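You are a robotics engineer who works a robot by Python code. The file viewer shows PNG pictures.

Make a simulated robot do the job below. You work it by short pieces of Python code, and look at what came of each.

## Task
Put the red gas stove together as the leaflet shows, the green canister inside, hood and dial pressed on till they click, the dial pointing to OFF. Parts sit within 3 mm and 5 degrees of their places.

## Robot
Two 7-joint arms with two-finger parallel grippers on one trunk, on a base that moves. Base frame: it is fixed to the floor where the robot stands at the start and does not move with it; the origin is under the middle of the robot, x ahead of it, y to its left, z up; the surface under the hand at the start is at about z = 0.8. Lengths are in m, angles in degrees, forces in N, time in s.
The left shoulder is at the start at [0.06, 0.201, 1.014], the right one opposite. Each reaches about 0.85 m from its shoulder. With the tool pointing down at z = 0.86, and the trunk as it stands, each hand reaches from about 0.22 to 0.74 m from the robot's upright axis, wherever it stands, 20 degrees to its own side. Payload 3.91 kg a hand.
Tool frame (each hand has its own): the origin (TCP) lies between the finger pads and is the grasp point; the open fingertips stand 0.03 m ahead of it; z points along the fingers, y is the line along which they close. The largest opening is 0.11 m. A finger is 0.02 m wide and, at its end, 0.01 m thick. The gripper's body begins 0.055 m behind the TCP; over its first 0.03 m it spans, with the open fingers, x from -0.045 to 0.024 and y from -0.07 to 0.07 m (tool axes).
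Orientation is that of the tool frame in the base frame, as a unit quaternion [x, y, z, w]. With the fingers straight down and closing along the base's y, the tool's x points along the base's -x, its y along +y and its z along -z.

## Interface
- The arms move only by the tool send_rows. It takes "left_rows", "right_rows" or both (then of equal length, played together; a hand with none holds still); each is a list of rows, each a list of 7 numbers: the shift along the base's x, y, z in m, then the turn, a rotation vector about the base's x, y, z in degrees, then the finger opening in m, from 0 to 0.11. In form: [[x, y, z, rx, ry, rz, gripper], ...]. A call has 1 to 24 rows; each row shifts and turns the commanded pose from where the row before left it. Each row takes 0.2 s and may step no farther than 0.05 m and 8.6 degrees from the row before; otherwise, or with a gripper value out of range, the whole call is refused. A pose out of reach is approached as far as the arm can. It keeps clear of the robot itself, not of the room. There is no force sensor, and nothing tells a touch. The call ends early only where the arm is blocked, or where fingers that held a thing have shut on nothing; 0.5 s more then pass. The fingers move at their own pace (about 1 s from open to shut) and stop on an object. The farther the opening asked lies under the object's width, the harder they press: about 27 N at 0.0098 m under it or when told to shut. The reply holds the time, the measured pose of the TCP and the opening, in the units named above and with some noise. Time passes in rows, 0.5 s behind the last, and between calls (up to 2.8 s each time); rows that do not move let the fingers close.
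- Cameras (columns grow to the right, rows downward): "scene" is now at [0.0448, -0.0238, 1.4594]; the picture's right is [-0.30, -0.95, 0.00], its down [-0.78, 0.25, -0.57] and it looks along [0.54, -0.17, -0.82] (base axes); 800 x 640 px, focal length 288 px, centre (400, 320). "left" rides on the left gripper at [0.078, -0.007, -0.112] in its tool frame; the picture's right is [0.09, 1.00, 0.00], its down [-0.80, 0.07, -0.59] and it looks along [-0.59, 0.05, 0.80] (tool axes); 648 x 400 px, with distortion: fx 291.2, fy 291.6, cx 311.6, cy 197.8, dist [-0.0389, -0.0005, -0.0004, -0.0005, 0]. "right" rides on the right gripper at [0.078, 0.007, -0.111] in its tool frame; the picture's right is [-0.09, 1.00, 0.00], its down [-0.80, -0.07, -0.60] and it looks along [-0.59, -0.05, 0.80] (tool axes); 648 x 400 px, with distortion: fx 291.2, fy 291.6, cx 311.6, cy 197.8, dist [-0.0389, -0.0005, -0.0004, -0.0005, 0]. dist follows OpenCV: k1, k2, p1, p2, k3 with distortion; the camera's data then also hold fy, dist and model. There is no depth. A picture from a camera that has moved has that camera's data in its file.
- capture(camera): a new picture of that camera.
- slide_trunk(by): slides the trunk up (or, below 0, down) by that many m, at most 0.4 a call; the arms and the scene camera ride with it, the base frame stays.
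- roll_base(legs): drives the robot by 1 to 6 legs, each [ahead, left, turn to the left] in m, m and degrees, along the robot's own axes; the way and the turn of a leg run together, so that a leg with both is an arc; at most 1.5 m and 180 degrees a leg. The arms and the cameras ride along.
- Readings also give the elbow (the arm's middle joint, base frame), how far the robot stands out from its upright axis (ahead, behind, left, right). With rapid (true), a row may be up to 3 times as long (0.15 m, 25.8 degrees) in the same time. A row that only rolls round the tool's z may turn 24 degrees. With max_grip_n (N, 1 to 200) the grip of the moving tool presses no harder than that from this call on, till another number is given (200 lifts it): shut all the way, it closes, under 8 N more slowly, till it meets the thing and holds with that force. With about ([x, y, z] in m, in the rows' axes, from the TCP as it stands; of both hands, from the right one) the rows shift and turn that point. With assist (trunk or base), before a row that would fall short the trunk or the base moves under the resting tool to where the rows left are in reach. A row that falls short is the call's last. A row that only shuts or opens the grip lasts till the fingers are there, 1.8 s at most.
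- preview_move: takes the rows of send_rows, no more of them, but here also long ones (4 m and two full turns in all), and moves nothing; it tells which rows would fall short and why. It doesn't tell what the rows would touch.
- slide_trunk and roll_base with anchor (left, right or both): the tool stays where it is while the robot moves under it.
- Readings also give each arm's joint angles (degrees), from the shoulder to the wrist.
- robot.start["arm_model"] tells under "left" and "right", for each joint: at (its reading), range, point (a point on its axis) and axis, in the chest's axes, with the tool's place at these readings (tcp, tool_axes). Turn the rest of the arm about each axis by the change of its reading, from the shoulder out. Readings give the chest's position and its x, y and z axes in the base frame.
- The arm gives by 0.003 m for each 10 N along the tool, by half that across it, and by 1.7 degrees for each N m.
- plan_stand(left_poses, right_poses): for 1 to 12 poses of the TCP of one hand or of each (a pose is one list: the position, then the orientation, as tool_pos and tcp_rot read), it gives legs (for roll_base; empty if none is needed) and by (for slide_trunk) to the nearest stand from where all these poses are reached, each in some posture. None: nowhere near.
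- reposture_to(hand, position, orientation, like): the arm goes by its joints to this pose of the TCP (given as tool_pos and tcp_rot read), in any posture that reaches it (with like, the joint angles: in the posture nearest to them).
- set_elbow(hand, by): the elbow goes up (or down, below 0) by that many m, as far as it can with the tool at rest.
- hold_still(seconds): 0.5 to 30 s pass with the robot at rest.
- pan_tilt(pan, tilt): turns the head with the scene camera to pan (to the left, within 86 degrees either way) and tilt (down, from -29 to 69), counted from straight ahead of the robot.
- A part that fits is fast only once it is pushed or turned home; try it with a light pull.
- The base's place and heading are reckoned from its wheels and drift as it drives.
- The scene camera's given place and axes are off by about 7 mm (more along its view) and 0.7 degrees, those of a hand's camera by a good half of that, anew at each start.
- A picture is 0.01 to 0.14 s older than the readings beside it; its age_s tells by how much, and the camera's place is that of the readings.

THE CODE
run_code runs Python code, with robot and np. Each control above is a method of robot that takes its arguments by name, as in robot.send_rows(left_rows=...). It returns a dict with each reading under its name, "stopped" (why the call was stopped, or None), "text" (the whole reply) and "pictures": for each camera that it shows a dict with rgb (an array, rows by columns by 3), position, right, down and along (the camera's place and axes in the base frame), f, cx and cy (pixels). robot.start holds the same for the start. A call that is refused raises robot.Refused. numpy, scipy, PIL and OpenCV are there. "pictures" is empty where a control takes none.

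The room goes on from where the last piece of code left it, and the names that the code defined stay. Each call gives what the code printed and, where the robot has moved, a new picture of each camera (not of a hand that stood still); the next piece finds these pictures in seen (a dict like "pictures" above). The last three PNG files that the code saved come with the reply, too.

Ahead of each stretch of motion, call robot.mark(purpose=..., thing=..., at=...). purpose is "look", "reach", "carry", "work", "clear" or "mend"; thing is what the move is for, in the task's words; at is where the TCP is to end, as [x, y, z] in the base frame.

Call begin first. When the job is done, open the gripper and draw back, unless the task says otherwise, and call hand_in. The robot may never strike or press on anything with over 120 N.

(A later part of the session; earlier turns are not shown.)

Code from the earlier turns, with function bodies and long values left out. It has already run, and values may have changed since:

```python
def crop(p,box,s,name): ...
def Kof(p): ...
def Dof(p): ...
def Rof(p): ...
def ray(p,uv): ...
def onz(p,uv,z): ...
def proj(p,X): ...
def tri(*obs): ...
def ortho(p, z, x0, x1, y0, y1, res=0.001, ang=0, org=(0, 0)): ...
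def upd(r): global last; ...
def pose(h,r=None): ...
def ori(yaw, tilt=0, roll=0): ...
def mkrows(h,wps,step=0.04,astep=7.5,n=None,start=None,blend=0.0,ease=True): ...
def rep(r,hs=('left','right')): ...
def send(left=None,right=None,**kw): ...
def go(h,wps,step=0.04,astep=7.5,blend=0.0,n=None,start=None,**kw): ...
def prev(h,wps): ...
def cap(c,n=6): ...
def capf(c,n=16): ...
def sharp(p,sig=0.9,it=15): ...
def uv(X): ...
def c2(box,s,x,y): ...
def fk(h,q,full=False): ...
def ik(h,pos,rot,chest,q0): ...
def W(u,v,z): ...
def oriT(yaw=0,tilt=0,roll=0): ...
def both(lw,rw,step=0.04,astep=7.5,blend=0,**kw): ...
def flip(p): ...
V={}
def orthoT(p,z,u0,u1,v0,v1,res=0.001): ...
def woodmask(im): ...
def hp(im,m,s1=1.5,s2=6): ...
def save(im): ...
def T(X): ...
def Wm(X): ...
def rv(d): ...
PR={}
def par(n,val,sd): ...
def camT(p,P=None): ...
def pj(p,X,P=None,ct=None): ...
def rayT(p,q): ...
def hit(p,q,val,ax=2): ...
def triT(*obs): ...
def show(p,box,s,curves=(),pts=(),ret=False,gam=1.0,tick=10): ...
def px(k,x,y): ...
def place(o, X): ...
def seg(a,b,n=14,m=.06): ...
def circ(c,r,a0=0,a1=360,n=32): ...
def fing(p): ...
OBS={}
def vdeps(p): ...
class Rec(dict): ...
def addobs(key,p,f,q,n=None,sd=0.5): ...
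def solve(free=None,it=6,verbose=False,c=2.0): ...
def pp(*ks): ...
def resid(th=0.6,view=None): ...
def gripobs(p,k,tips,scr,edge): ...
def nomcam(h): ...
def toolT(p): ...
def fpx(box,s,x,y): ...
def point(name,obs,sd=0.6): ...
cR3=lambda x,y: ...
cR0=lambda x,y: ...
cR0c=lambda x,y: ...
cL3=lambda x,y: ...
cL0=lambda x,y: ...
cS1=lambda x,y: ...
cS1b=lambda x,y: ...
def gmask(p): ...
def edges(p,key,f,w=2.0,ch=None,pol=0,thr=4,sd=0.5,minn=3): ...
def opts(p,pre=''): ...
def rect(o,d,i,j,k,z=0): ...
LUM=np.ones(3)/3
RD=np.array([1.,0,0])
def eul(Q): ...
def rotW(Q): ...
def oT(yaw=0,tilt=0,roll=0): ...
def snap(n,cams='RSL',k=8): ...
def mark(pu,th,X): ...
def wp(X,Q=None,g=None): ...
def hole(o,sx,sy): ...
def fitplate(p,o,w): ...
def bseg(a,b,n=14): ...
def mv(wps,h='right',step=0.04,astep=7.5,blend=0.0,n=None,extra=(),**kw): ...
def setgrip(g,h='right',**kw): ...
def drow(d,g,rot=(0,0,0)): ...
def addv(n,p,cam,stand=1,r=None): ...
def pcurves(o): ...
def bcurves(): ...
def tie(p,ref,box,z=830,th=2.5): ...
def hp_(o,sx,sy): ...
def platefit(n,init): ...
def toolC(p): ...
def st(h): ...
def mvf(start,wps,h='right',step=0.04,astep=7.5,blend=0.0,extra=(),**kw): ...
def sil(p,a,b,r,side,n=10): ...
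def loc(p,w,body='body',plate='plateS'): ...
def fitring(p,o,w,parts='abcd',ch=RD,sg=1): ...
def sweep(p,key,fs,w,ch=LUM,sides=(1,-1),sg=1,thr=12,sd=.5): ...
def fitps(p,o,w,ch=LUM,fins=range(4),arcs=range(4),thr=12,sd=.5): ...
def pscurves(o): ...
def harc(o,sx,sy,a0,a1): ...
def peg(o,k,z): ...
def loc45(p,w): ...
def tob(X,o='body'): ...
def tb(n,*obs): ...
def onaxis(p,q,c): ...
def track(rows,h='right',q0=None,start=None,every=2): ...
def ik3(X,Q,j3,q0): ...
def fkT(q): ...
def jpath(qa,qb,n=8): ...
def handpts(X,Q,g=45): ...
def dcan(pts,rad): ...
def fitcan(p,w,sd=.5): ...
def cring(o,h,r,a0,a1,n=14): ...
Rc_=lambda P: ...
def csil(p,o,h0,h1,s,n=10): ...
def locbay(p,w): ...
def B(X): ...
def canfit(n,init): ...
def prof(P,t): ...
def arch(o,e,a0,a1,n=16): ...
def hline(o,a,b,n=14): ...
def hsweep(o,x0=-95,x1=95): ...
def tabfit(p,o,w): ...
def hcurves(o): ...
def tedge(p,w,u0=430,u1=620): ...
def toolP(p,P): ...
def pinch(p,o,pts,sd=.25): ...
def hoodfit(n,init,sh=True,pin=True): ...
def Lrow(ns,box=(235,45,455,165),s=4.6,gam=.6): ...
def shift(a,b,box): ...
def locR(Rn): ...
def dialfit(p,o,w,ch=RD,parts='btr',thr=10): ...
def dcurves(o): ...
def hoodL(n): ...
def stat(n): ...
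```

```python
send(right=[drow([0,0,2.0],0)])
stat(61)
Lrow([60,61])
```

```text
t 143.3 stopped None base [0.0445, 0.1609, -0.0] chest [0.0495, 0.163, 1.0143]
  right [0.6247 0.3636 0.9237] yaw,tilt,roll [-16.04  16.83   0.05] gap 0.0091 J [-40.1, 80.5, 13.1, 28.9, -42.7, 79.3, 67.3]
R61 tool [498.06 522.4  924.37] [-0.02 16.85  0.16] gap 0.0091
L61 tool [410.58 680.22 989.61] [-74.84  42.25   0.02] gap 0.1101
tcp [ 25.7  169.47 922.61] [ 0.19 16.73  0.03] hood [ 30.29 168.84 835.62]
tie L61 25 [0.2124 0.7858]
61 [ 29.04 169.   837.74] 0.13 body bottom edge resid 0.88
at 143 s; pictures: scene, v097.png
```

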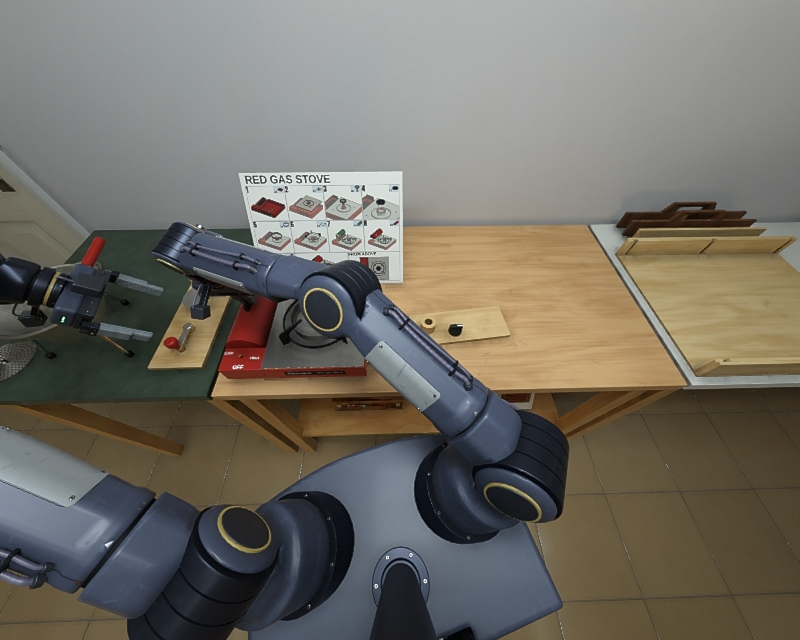

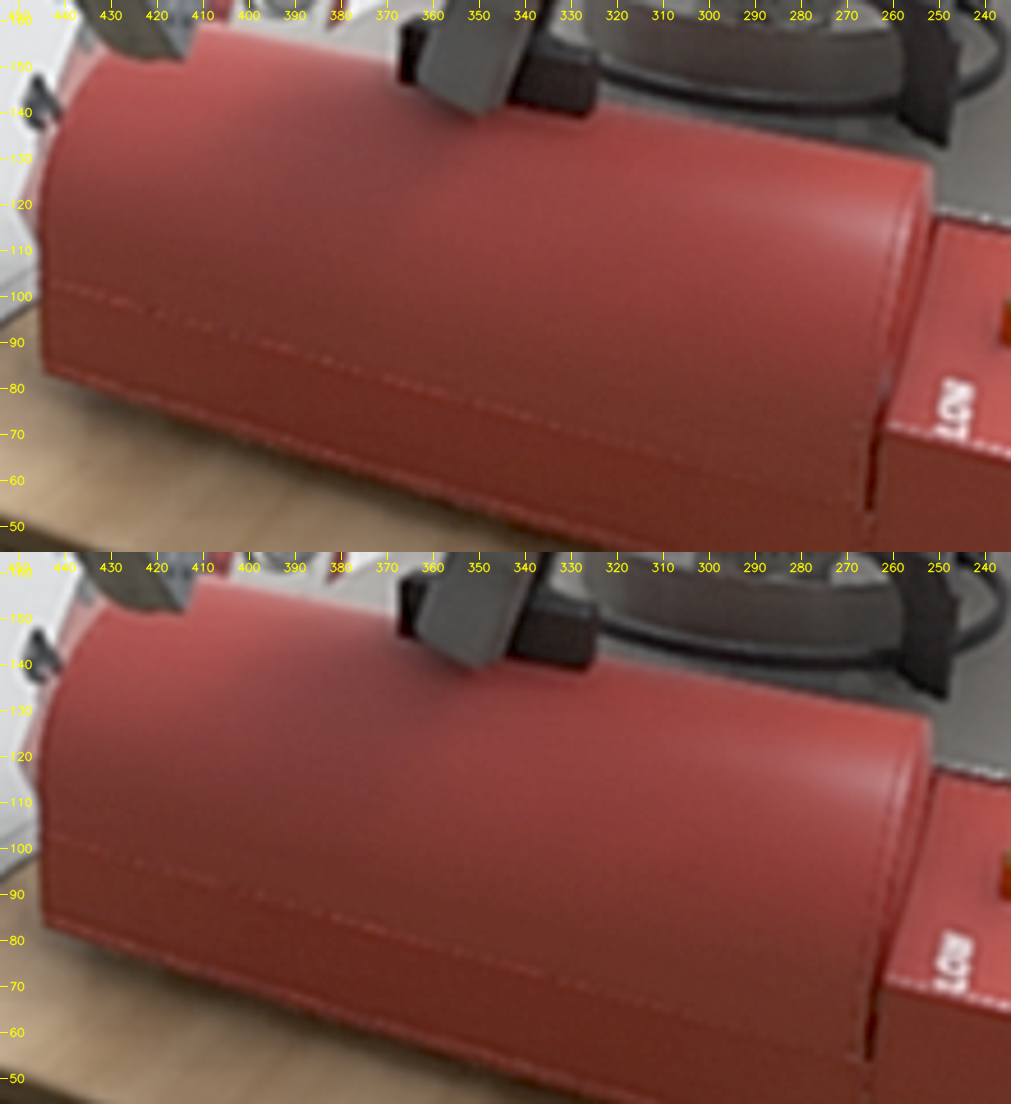

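```python
r=upd(robot.hold_still(seconds=1.0));rep(r,['right'])
stat(62)
Lrow([61,62])
```

```text
t 144.3 stopped None base [0.0445, 0.1609, -0.0] chest [0.0496, 0.163, 1.0145]
  right [0.6247 0.3636 0.9237] yaw,tilt,roll [-16.04  16.83   0.05] gap 0.0091 J [-40.1, 80.5, 13.1, 28.9, -42.7, 79.3, 67.3]
R62 tool [498.03 522.41 924.45] [-0.01 16.84  0.15] gap 0.0091
L62 tool [410.63 680.2  988.86] [-74.82  42.32  -0.09] gap 0.1101
tcp [ 25.7  169.44 922.62] [ 0.21 16.72  0.03] hood [ 30.27 168.8  835.63]
tie L62 24 [-0.002   0.1976]
62 [ 29.37 169.   837.59] 0.14 body bottom edge resid 0.88
at 144 s; pictures: scene, v098.png
```

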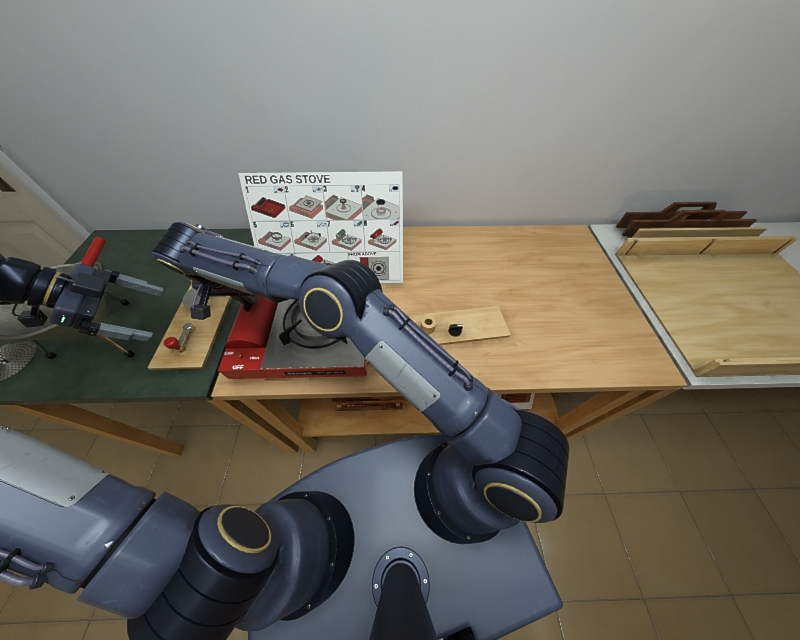

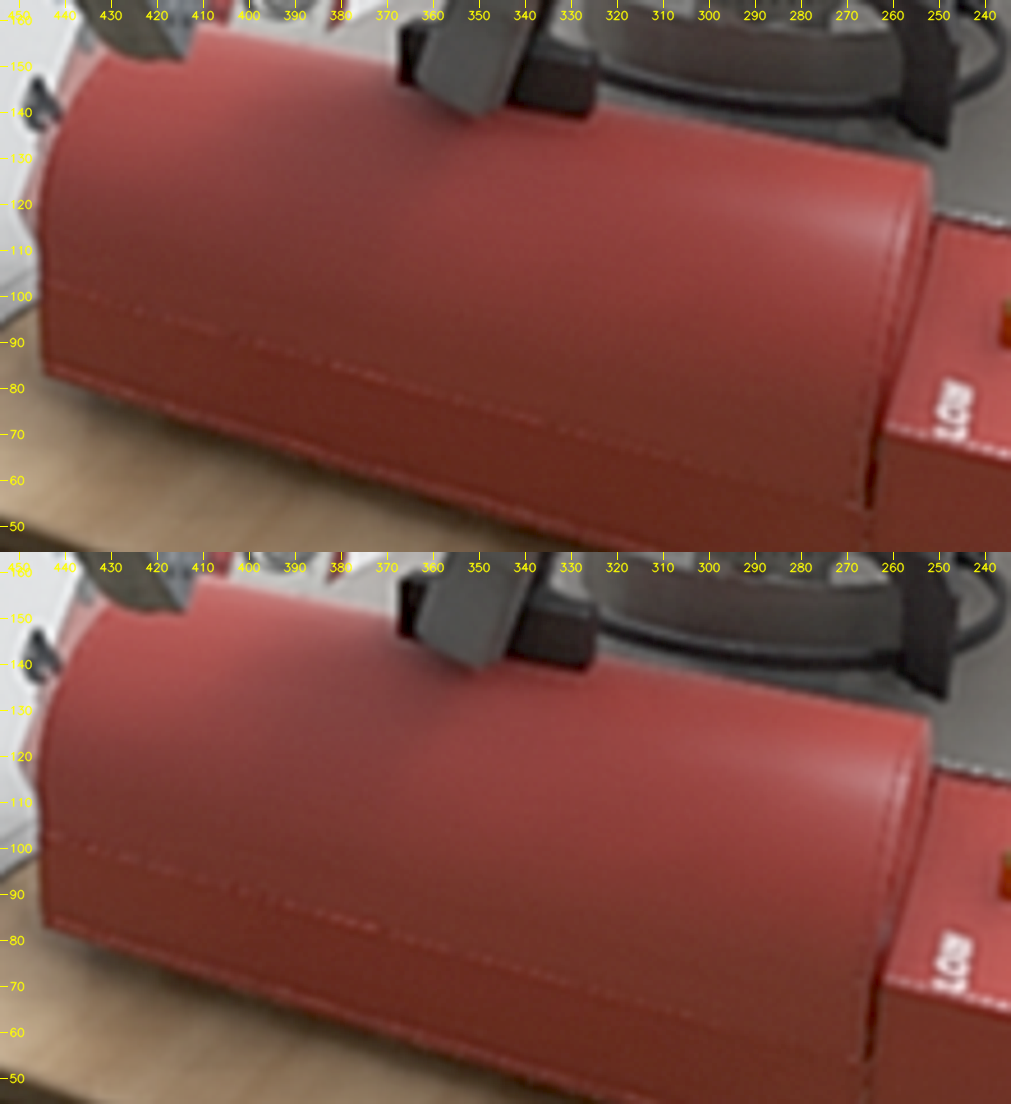

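```python
mark('clear','hood',[498.5,522,922.5])
send(right=[drow([0,0,-1.2],0),drow([0,0,0],0.03)])
stat(63)
Lrow([62,63])
```

```text
t 145.3 stopped None base [0.0445, 0.1608, -0.0] chest [0.0498, 0.1619, 1.0157]
  right [0.6248 0.3618 0.9225] yaw,tilt,roll [-16.02  16.15  -0.05] gap 0.0302 J [-39.9, 81.1, 13.3, 27.8, -42.4, 79.9, 66.7]
R63 tool [499.9  521.47 922.1 ] [ 0.1  16.22  0.07] gap 0.0302
L63 tool [410.84 680.05 988.77] [-74.83  42.32  -0.1 ] gap 0.1101
tcp [ 27.56 168.91 920.98] [ 0.26 16.16 -0.06] hood [ 31.29 168.15 833.94]
tie L63 32 [0.1026 0.7156]
63 [ 29.28 169.   837.64] 0.13 body bottom edge resid 0.89
at 145 s; pictures: scene, right, v099.png
```

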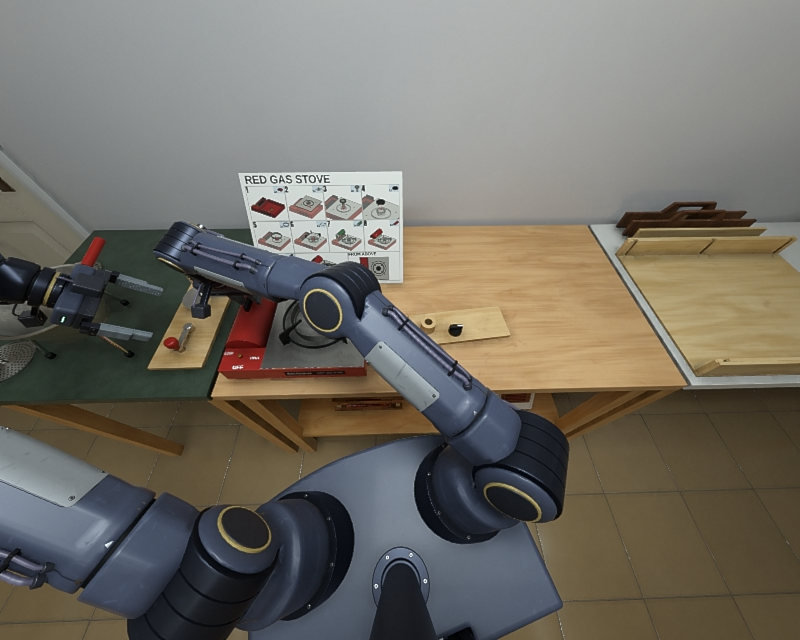

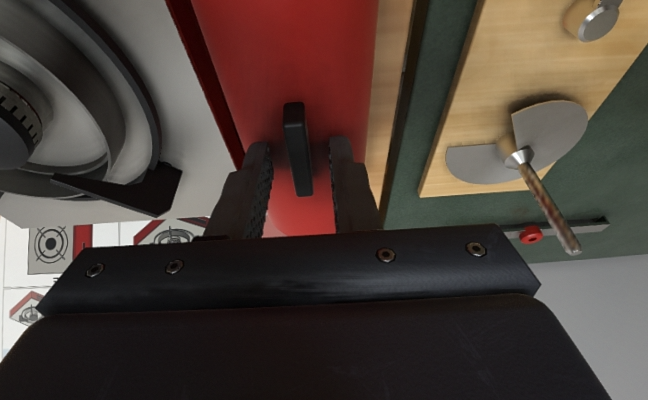

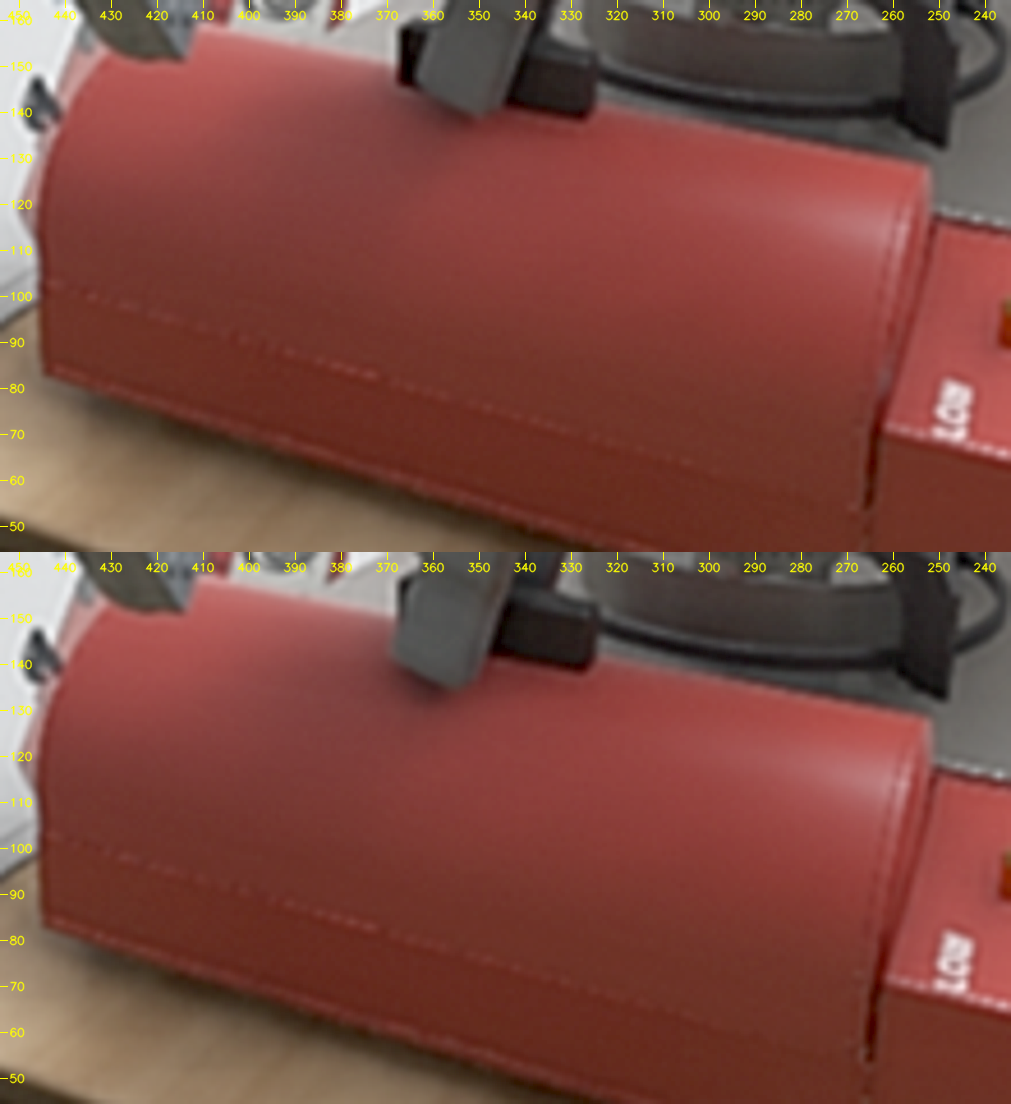

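```python
for n in range(40,64):
    try:
        Rn=V['R%d'%n];t,Q=toolT(Rn);print(n,'tool',np.round(t,1),eul(Q),end=' | ')
        if 'L%d'%n in V: hoodL(n)
        else: print()
    except Exception as e: print(n,'err',e)
```

```text
40 tool [497.5 521.4 924.4] [ 0.01 16.27  0.34] | tie L40 18 [-0.2025  0.9896]
40 [ 29.64 169.   837.63] 0.07 body bottom edge resid 0.77
41 tool [500.1 521.5 931.7] [-0.08 15.95  0.44] | tie L41 29 [0.0855 0.6862]
41 [ 28.96 169.   837.6 ] 0.23 body bottom edge resid 0.77
42 tool [498.3 521.3 929.7] [-0.12 16.38  0.19] | tie L42 32 [0.1442 0.0631]
42 [ 28.72 169.   835.77] 0.48 body bottom edge resid 0.8
43 tool [498.4 524.9 930. ] [ 0.5  16.14  0.32] | tie L43 20 [0.3006 0.5844]
43 [ 30.12 168.99 841.92] 0.4 body bottom edge resid 0.84
44 tool [498.4 523.1 929.3] [ 0.33 15.95  0.16] | tie L44 25 [0.1904 0.8067]
44 [ 29.79 169.   838.26] -0.84 body bottom edge resid 0.82
45 tool [497.8 522.  925.7] [ 0.33 16.    0.29] | tie L45 23 [-0.1222  0.2162]
45 [ 29.33 169.   837.87] 0.29 body bottom edge resid 0.87
46 tool [497.9 522.7 924.6] [ 0.29 16.33  0.53] | tie L46 24 [0.4951 0.6869]
46 [ 29.43 169.   837.9 ] 0.23 body bottom edge resid 0.91
47 tool [498.5 521.9 924.2] [ 0.37 16.13  0.09] | tie L47 26 [-0.1475  0.5825]
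47 [ 29.35 169.   837.68] 0.24 body bottom edge resid 0.86
48 tool [497.5 522.1 928.4] [ 0.37 16.05  0.07] | tie L48 23 [0.1922 0.4926]
48 [ 29.28 169.   838.72] 0.23 body bottom edge resid 0.81
49 tool [465.9   7.  875.8] [89.61  0.05  0.23] | tie L49 59 [-0.022   0.2663]
49 [ 29.64 169.   839.  ] 0.27 body bottom edge resid 0.96
50 tool [499.  522.9 924.1] [ 0.26 15.96 -0.15] | tie L50 22 [-0.1298  0.2285]
50 [ 29.45 169.   838.58] 0.28 body bottom edge resid 0.82
51 tool [498.5 519.8 925.9] [ 0.07 16.04  0.42] | tie L51 18 [0.1911 0.9467]
51 [ 29.24 169.   838.85] 0.22 body bottom edge resid 0.81
52 tool [497.6 521.5 927.8] [ 0.11 15.92  0.39] | tie L52 27 [-0.0839  0.3755]
52 [ 29.17 169.   840.72] 0.26 body bottom edge resid 0.83
53 tool [497.2 523.3 945.1] [ 0.   16.59  0.95] | tie L53 14 [0.4838 0.5515]
53 [ 32.67 168.97 845.79] -8.61 body bottom edge resid 1.03
54 tool [497.5 522.6 946.5] [ 0.08 15.87  0.28] | tie L54 20 [0.0838 0.9106]
54 [ 32.96 168.97 839.75] -8.38 body bottom edge resid 1.09
55 tool [499.4 524.1 941.6] [ 0.58 16.1   0.18] | tie L55 20 [0.3423 0.9803]
55 [ 29.52 169.   841.5 ] -0.41 body bottom edge resid 0.9
56 tool [498.8 523.1 931.1] [ 0.59 16.47  0.17] | tie L56 23 [-0.0144  0.4457]
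56 [ 28.86 169.   838.86] 0.21 body bottom edge resid 1.66
57 tool [498.8 523.1 931.1] [ 0.59 16.47  0.17] | tie L57 23 [-0.0138  0.4495]
57 [ 30.07 168.99 838.81] -1.1 body bottom edge resid 0.9
58 tool [497.7 521.9 925.4] [ 0.07 16.57  0.34] | tie L58 25 [0.0166 0.1733]
58 [ 30.05 168.99 838.96] 0.15 body bottom edge resid 0.91
59 tool [498.3 521.9 923.9] [-0.03 16.75  0.58] | tie L59 15 [0.4969 0.4462]
59 [ 29.15 169.   837.57] 0.09 body bottom edge resid 0.85
60 tool [498.1 522.4 924.4] [-0.04 16.87  0.19] | tie L60 26 [-0.1765  0.5926]
60 [ 29.35 169.   837.69] 0.09 body bottom edge resid 0.87
61 tool [498.1 522.4 924.4] [-0.02 16.85  0.16] | tie L61 25 [0.2124 0.7858]
61 [ 29.04 169.   837.74] 0.13 body bottom edge resid 0.88
62 tool [498.  522.4 924.4] [-0.01 16.84  0.15] | tie L62 24 [-0.002   0.1976]
62 [ 29.37 169.   837.59] 0.14 body bottom edge resid 0.88
63 tool [499.9 521.5 922.1] [ 0.1  16.22  0.07] | tie L63 32 [0.1026 0.7156]
63 [ 29.28 169.   837.64] 0.13 body bottom edge resid 0.89
at 145 s; pictures: none, as the robot has not moved
```

```python
pp('dial','dialD')
wps=[wp([491,518,955],None,0.03),wp([480,440,965]),wp([468,200,950]),wp([464.2,10,905],oT(90,0)),wp([464.2,5.7,877],oT(90,0))]
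print(prev('right',wps))
```

```text
dial [464.24   5.73 806.65   0.14] +- [0.09 0.1  0.35 0.31]
dialD [16.22 15.69 17.    4.71 30.65] +- [0.07 0.42 3.   0.08 0.4 ]
every row is in reach
every row is in reach
at 145 s; pictures: scene
```

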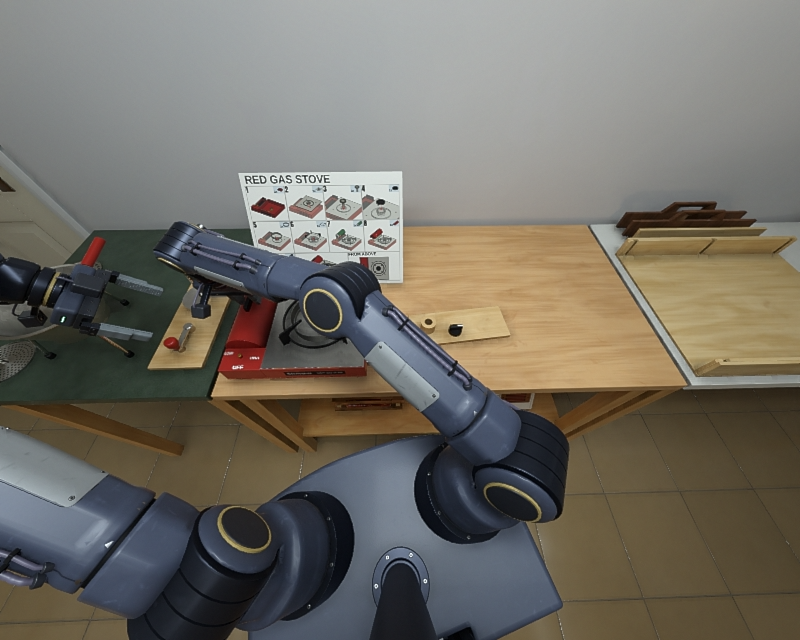

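```python
wps=[wp([491,519,955],None,0.03),wp([480,440,967],oT(14,13.5)),wp([468,200,950],oT(54,6)),wp([464.2,10,905],oT(90,0)),wp([464.2,5.7,876],oT(90,0))]
txt=prev('right',wps)
if 'every row' in txt:
    mark('reach','dial',[464.2,5.7,853.3])
    mv(wps,step=0.042,astep=7.5,blend=0.6)
    snap(64);hoodL(64)
    show(R64,(180,40,440,240),4,dcurves('dial'),gam=.7)
    Lrow([49,64])
```

```text
every row is in reach
t 149.6 stopped None base [0.0445, 0.1609, -0.0] chest [0.0486, 0.16, 1.0141]
  right [ 0.4483 -0.1205  0.8784] yaw,tilt,roll [73.74  0.11  0.34] gap 0.0302 J [35.2, 24.6, 32.6, 113.6, -43.1, 52.3, -49.8]
R64 tool [463.97   8.05 878.25] [89.92  0.13  0.29] gap 0.0302
L64 tool [409.89 679.01 988.96] [-74.81  42.19  -0.07] gap 0.1101
tie L64 55 [-0.0615  0.2954]
64 [ 29.63 169.   837.94] 0.14 body bottom edge resid 0.91
at 150 s; pictures: scene, right, v100.png, v101.png
```

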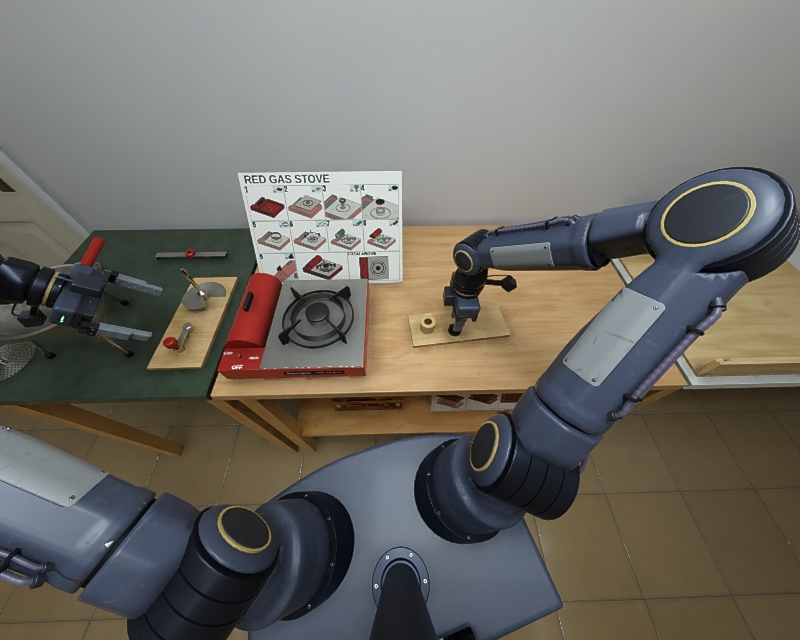

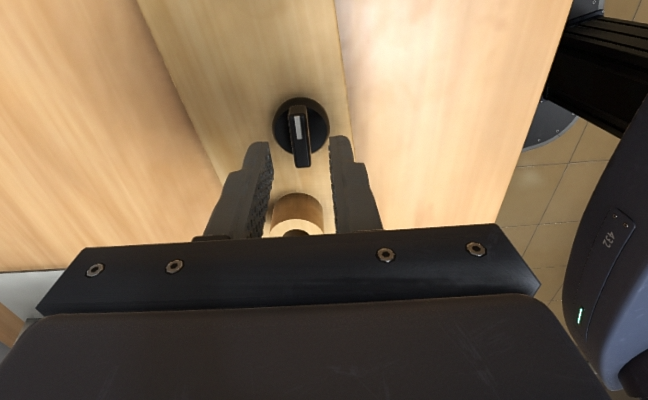

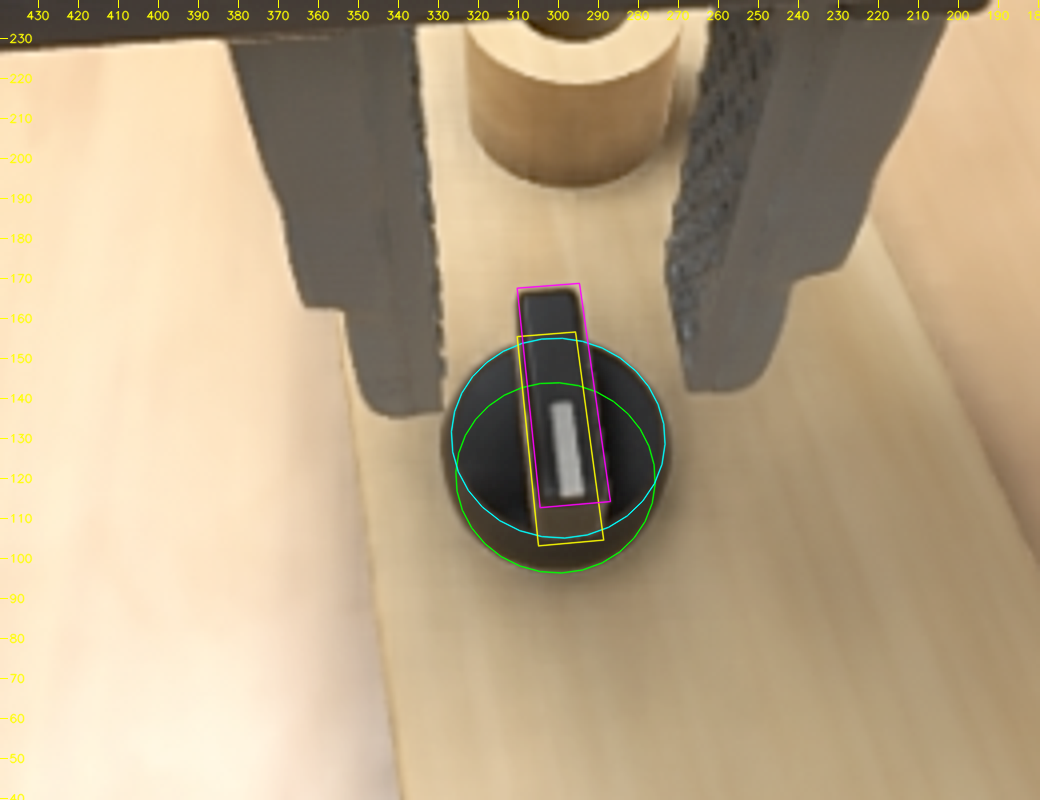

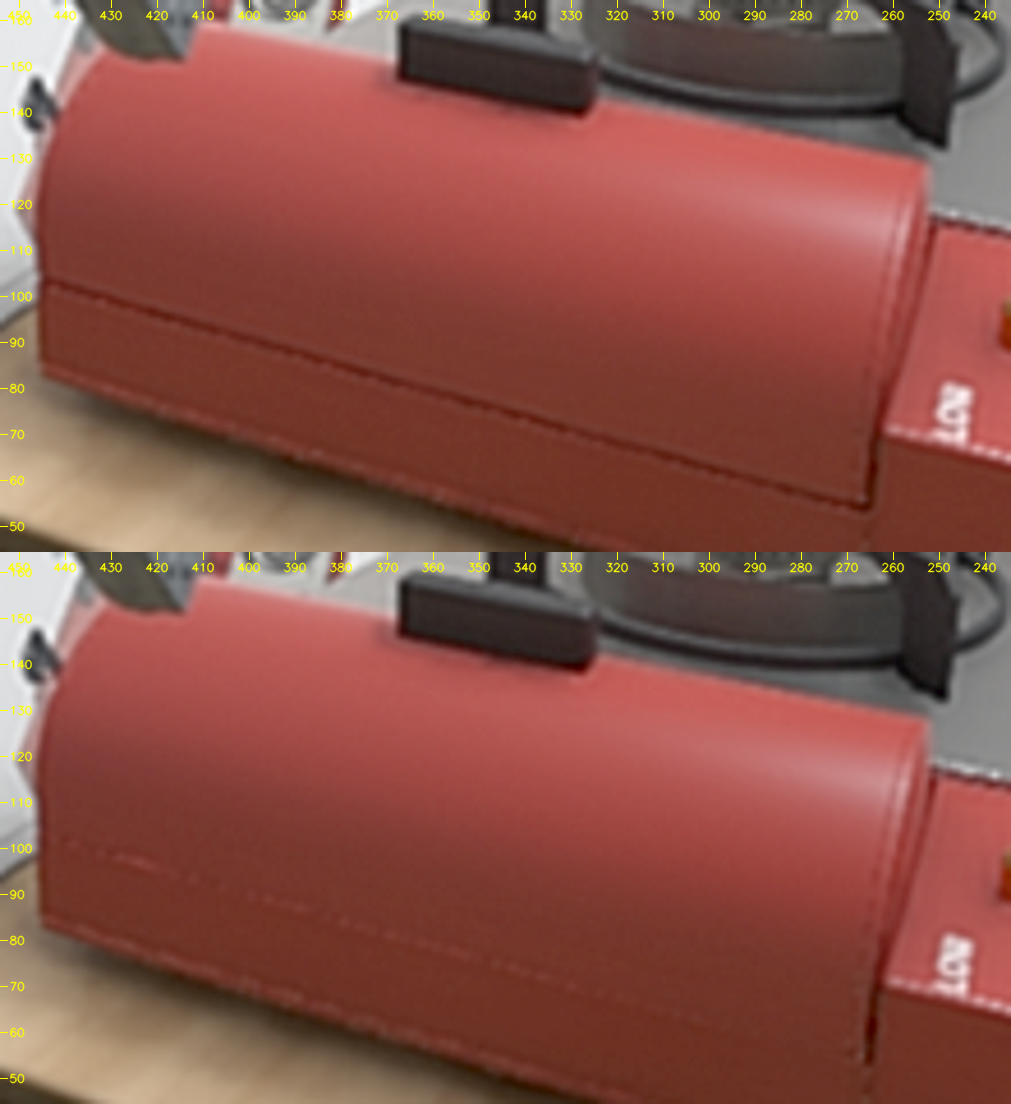

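```python
print([k for k in OBS if k[1].startswith('d')])
print(toolC(R64)[0],toolT(R64)[0])
show(sharp(R64,.9,6),(255,85,345,180),10,gam=.55)
```

```text
[('R14', 'dB'), ('R9', 'dB'), ('R2', 'dB'), ('R0', 'dB'), ('R14', 'dT'), ('R9', 'dT'), ('R14', 'dT2'), ('R14', 'dm0'), ('R9', 'dm0'), ('R14', 'dm1'), ('R9', 'dm1'), ('R14', 'dR'), ('R9', 'dR'), ('R14', 'dR2'), ('R9', 'dR2')]
[463.9661   8.0466 878.2518] [463.9661   8.0466 878.2518]
at 150 s; pictures: v102.png
```

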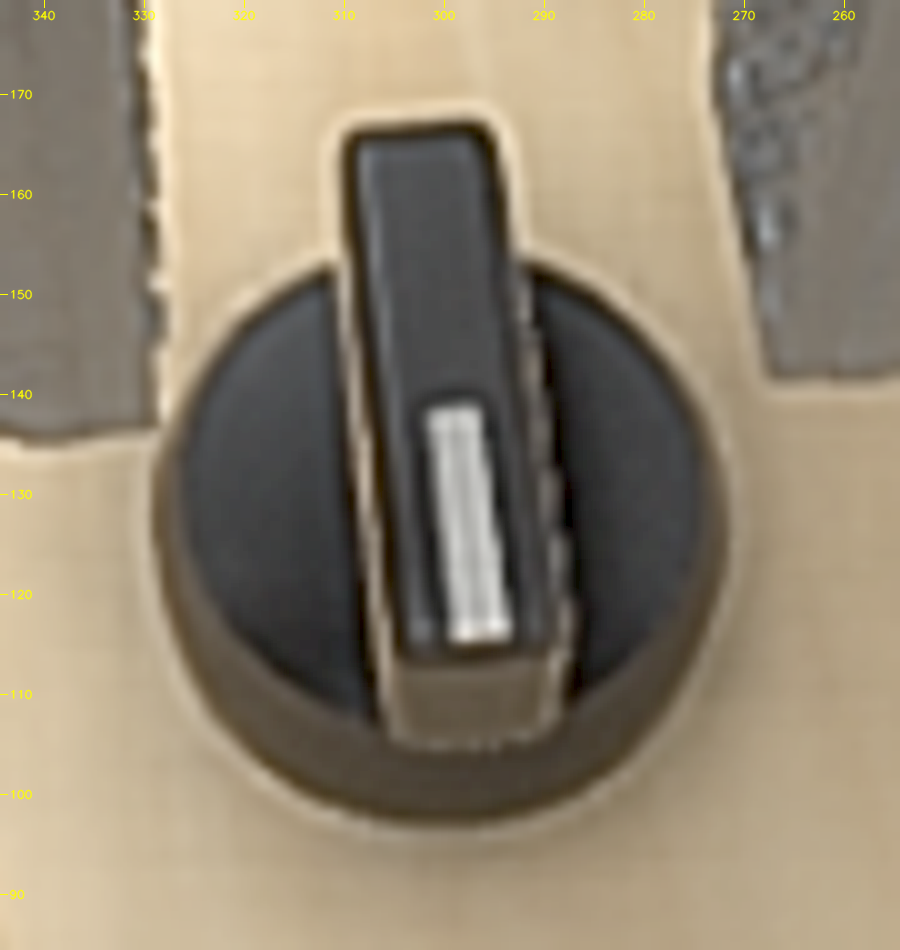

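```python
for k in [k for k in OBS if k[1] in('dB','dT','dT2','dm0','dm1','dR','dR2')]: OBS.pop(k)
par('dl',[464.2,5.7,810.3,0.1],[3,3,1.5,3]);par('dD',[18.5,16,12,16.5,4.6,27,0.3,14.5,1.6],[2,2,2,2,1,2,2,2,1])
def dl_c(o):
    rb,rt,h,l,t,H,m0,m1,mw=PR['dD'];bx=np.array([[t,l],[t,-l],[-t,-l],[-t,l],[t,l]]);mk=np.array([[mw,-m0],[mw,-m1],[-mw,-m1],[-mw,-m0],[mw,-m0]])
    return [place(PR[o],circ([0,0,0],rb)),place(PR[o],circ([0,0,h],rt))]+[place(PR[o],np.c_[bx,np.full(5,z)]) for z in(h,H)]+[place(PR[o],np.c_[mk,np.full(5,H)])]
def dseg(o,a,b,n=8): return lambda P:place(P[o],seg(a(P['dD']),b(P['dD']),n))
def dl_fit(p,o,w):
    c=camT(p)[0]-PR[o][:3];a=np.degrees(np.arctan2(c[1],c[0]))-PR[o][3]
    edges(p,'dB',lambda P:place(P[o],circ([0,0,0],P['dD'][0],a-90,a+90,24)),w,RD,1,thr=8)
    edges(p,'dT',lambda P:place(P[o],circ([0,0,P['dD'][2]],P['dD'][1],25,65,6)),w,RD,1,thr=10)
    edges(p,'dT2',lambda P:place(P[o],circ([0,0,P['dD'][2]],P['dD'][1],115,155,6)),w,RD,1,thr=10)
    edges(p,'dT3',lambda P:place(P[o],circ([0,0,P['dD'][2]],P['dD'][1],-62,0,8)),min(w,2),RD,1,thr=3)
    edges(p,'dT4',lambda P:place(P[o],circ([0,0,P['dD'][2]],P['dD'][1],180,242,8)),min(w,2),RD,1,thr=3)
    edges(p,'dR',dseg(o,lambda D:(3,D[3],D[5]),lambda D:(-3,D[3],D[5]),5),w,RD,thr=10)
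    edges(p,'dR2',dseg(o,lambda D:(3,-D[3],D[5]),lambda D:(-3,-D[3],D[5]),5),1.2,np.array([1.,0,-1]),thr=2)
    for s in(1,-1):
        edges(p,'dm%d'%s,dseg(o,lambda D,s=s:(s*D[8],-3,D[5]),lambda D,s=s:(s*D[8],-13,D[5]),8),min(w,2),LUM,thr=15)
    edges(p,'dme0',dseg(o,lambda D:(.8,-D[6],D[5]),lambda D:(-.8,-D[6],D[5]),3),w,LUM,thr=15)
    edges(p,'dme1',dseg(o,lambda D:(.8,-D[7],D[5]),lambda D:(-.8,-D[7],D[5]),3),w,LUM,thr=15)
    return a
vs=[R64,R49,R14,R9]
for w in(3,2,1.5):
    for p in vs: a=dl_fit(p,'dl',w)
    solve(['dl','dD']+['v_'+p['name'] for p in vs],it=4)
pp('dl','dD','v_R64','v_R49');resid(.3,['R64','R49'])
t,Q=toolC(R64);print(t,eul(Q),'dial in tool',(PR['dl'][:3]-t)@Q)
show(sharp(R64,.9,6),(255,85,345,180),9,dl_c('dl'),opts(R64),gam=.55)
```

```text
dl [464.52   5.71 811.18   1.25] +- [0.1  0.09 0.42 0.39]
dD [17.88 15.99 11.17 16.82  4.6  24.93  0.3  15.8   1.46] +- [0.09 0.06 0.4  0.06 1.   0.39 2.   0.1  0.04]
v_R64 [-0.5  -0.23 -0.29  0.04 -0.02 -0.01] +- [0.28 0.31 0.48 0.09 0.09 0.1 ]
v_R49 [-0.32  0.07 -0.64  0.03  0.01 -0.01] +- [0.28 0.3  0.48 0.09 0.09 0.1 ]
('R64', 'dB') 24 mean -0.01 rms 0.33
('R64', 'dT3') 4 mean -0.01 rms 0.55
('R64', 'dR2') 3 mean 0.22 rms 0.38
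('R49', 'dT3') 4 mean -0.30 rms 0.69
[464.464    7.565  878.2867] [89.92  0.09  0.27] dial in tool [ 1.968  -0.3789 67.0983]
at 150 s; pictures: v103.png
```

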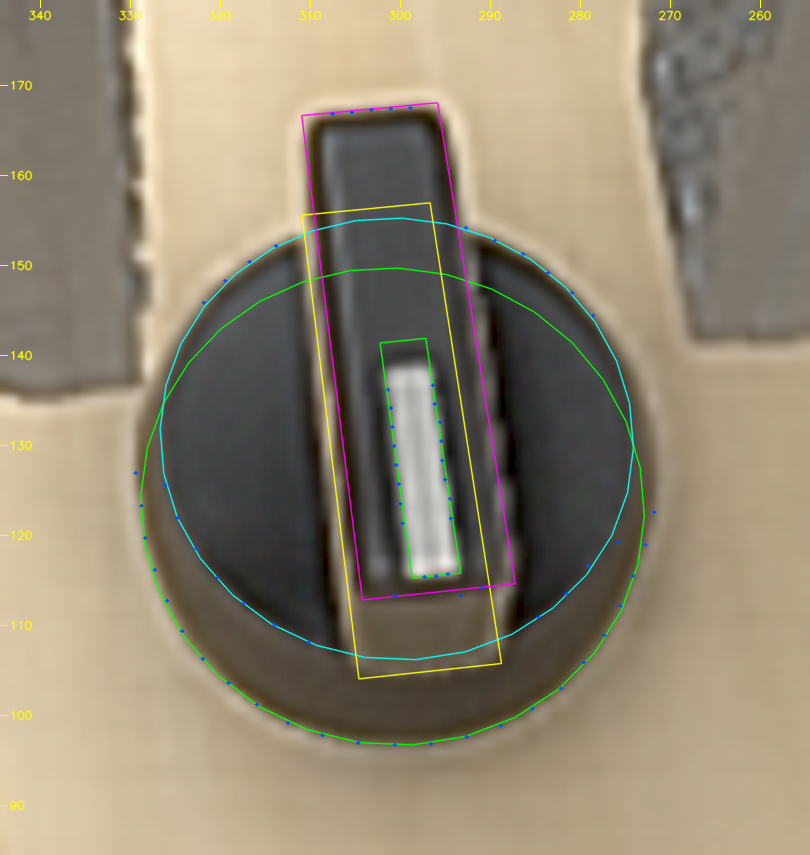

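```python
mark('reach','dial',[464.5,5.7,853.3])
send(right=[drow([0.05,-1.2,-11],0.024),drow([0,-0.65,-10],0.024),drow([0,0,-4],0.024),drow([0,0,0],0.0)])
snap(65)
show(sharp(R65,.9,6),(240,85,360,215),7,dl_c('dl'),gam=.5)
```

```text
t 151.3 stopped None base [0.0445, 0.1609, -0.0] chest [0.0486, 0.16, 1.0141]
  right [ 0.4468 -0.1244  0.8531] yaw,tilt,roll [73.74  0.21  0.28] gap 0.0088 J [35.0, 27.8, 30.2, 114.4, -46.4, 48.8, -48.0]
R65 tool [463.99   5.7  853.19] [89.81  0.32  0.39] gap 0.0088
L65 tool [409.79 678.98 988.96] [-74.82  42.19  -0.07] gap 0.1101
at 151 s; pictures: scene, right, v104.png
```

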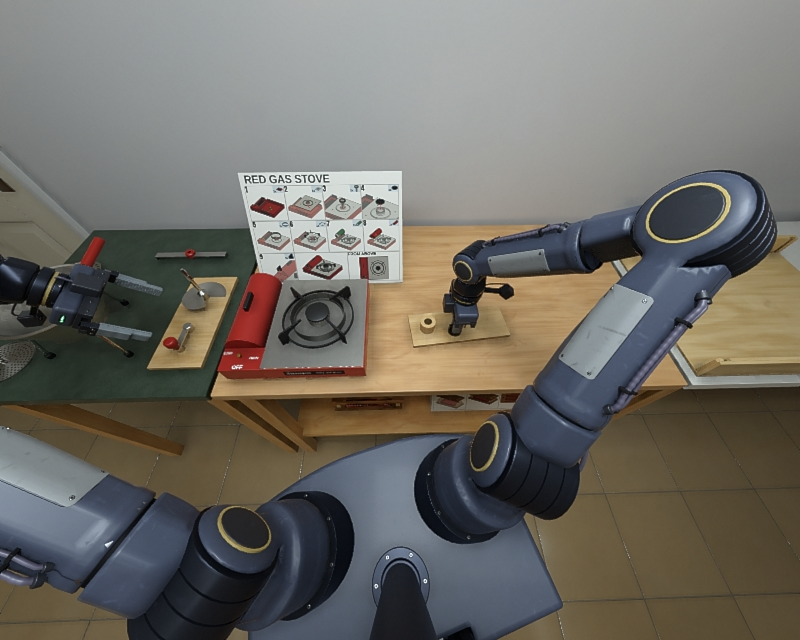

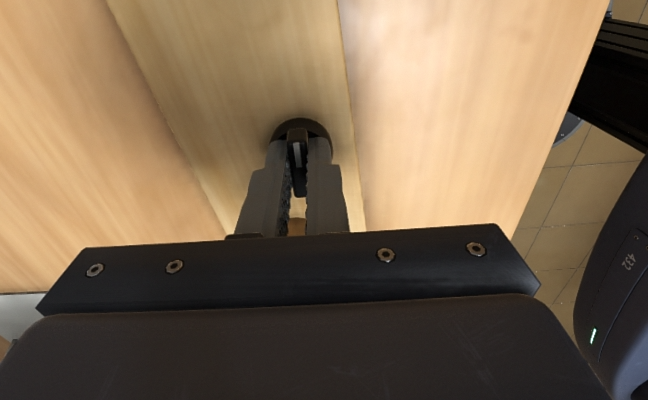

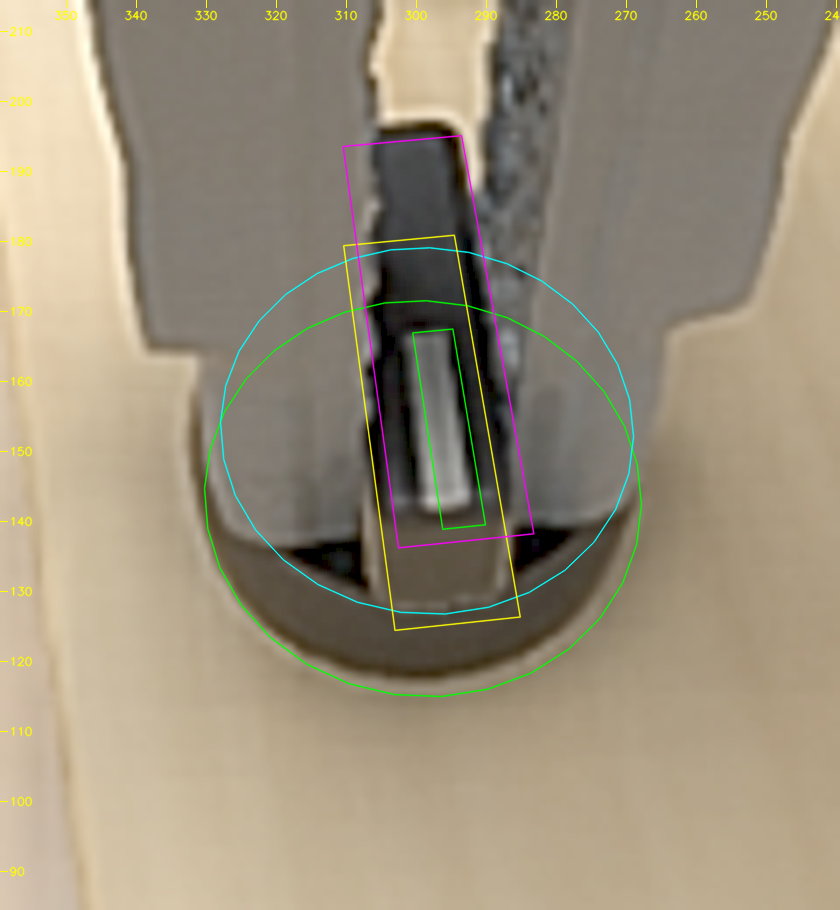

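```python
wps=[wp([462,8,895],oT(88,0),0.0),wp([390,200,964],oT(56,0)),wp([370,470,966],oT(5,0)),wp([369.8,520.5,958],oT(.43,0))]
txt=prev('right',wps)
if 'every row' in txt:
    mark('carry','dial',[370.2,521.2,900])
    mv(wps,step=0.04,astep=7.5,blend=0.6)
    snap(66)
    show(sharp(R66,.9,6),(200,20,400,215),5,gam=.6)
    show(sharp(L66,.9,6),(160,40,320,240),5,gam=.6)
```

```text
every row is in reach
t 155.1 stopped None base [0.0445, 0.1608, -0.0] chest [0.0497, 0.1615, 1.0149]
  right [0.5003 0.3991 0.957 ] yaw,tilt,roll [-15.87   0.2    0.26] gap 0.0088 J [-42.7, 71.6, 20.9, 42.9, -32.1, 85.1, 76.1]
R66 tool [369.12 520.94 958.76] [0.4  0.2  0.14] gap 0.0088
L66 tool [409.7  679.26 988.99] [-74.83  42.2   -0.06] gap 0.1101
at 155 s; pictures: scene, right, v105.png, v106.png
```

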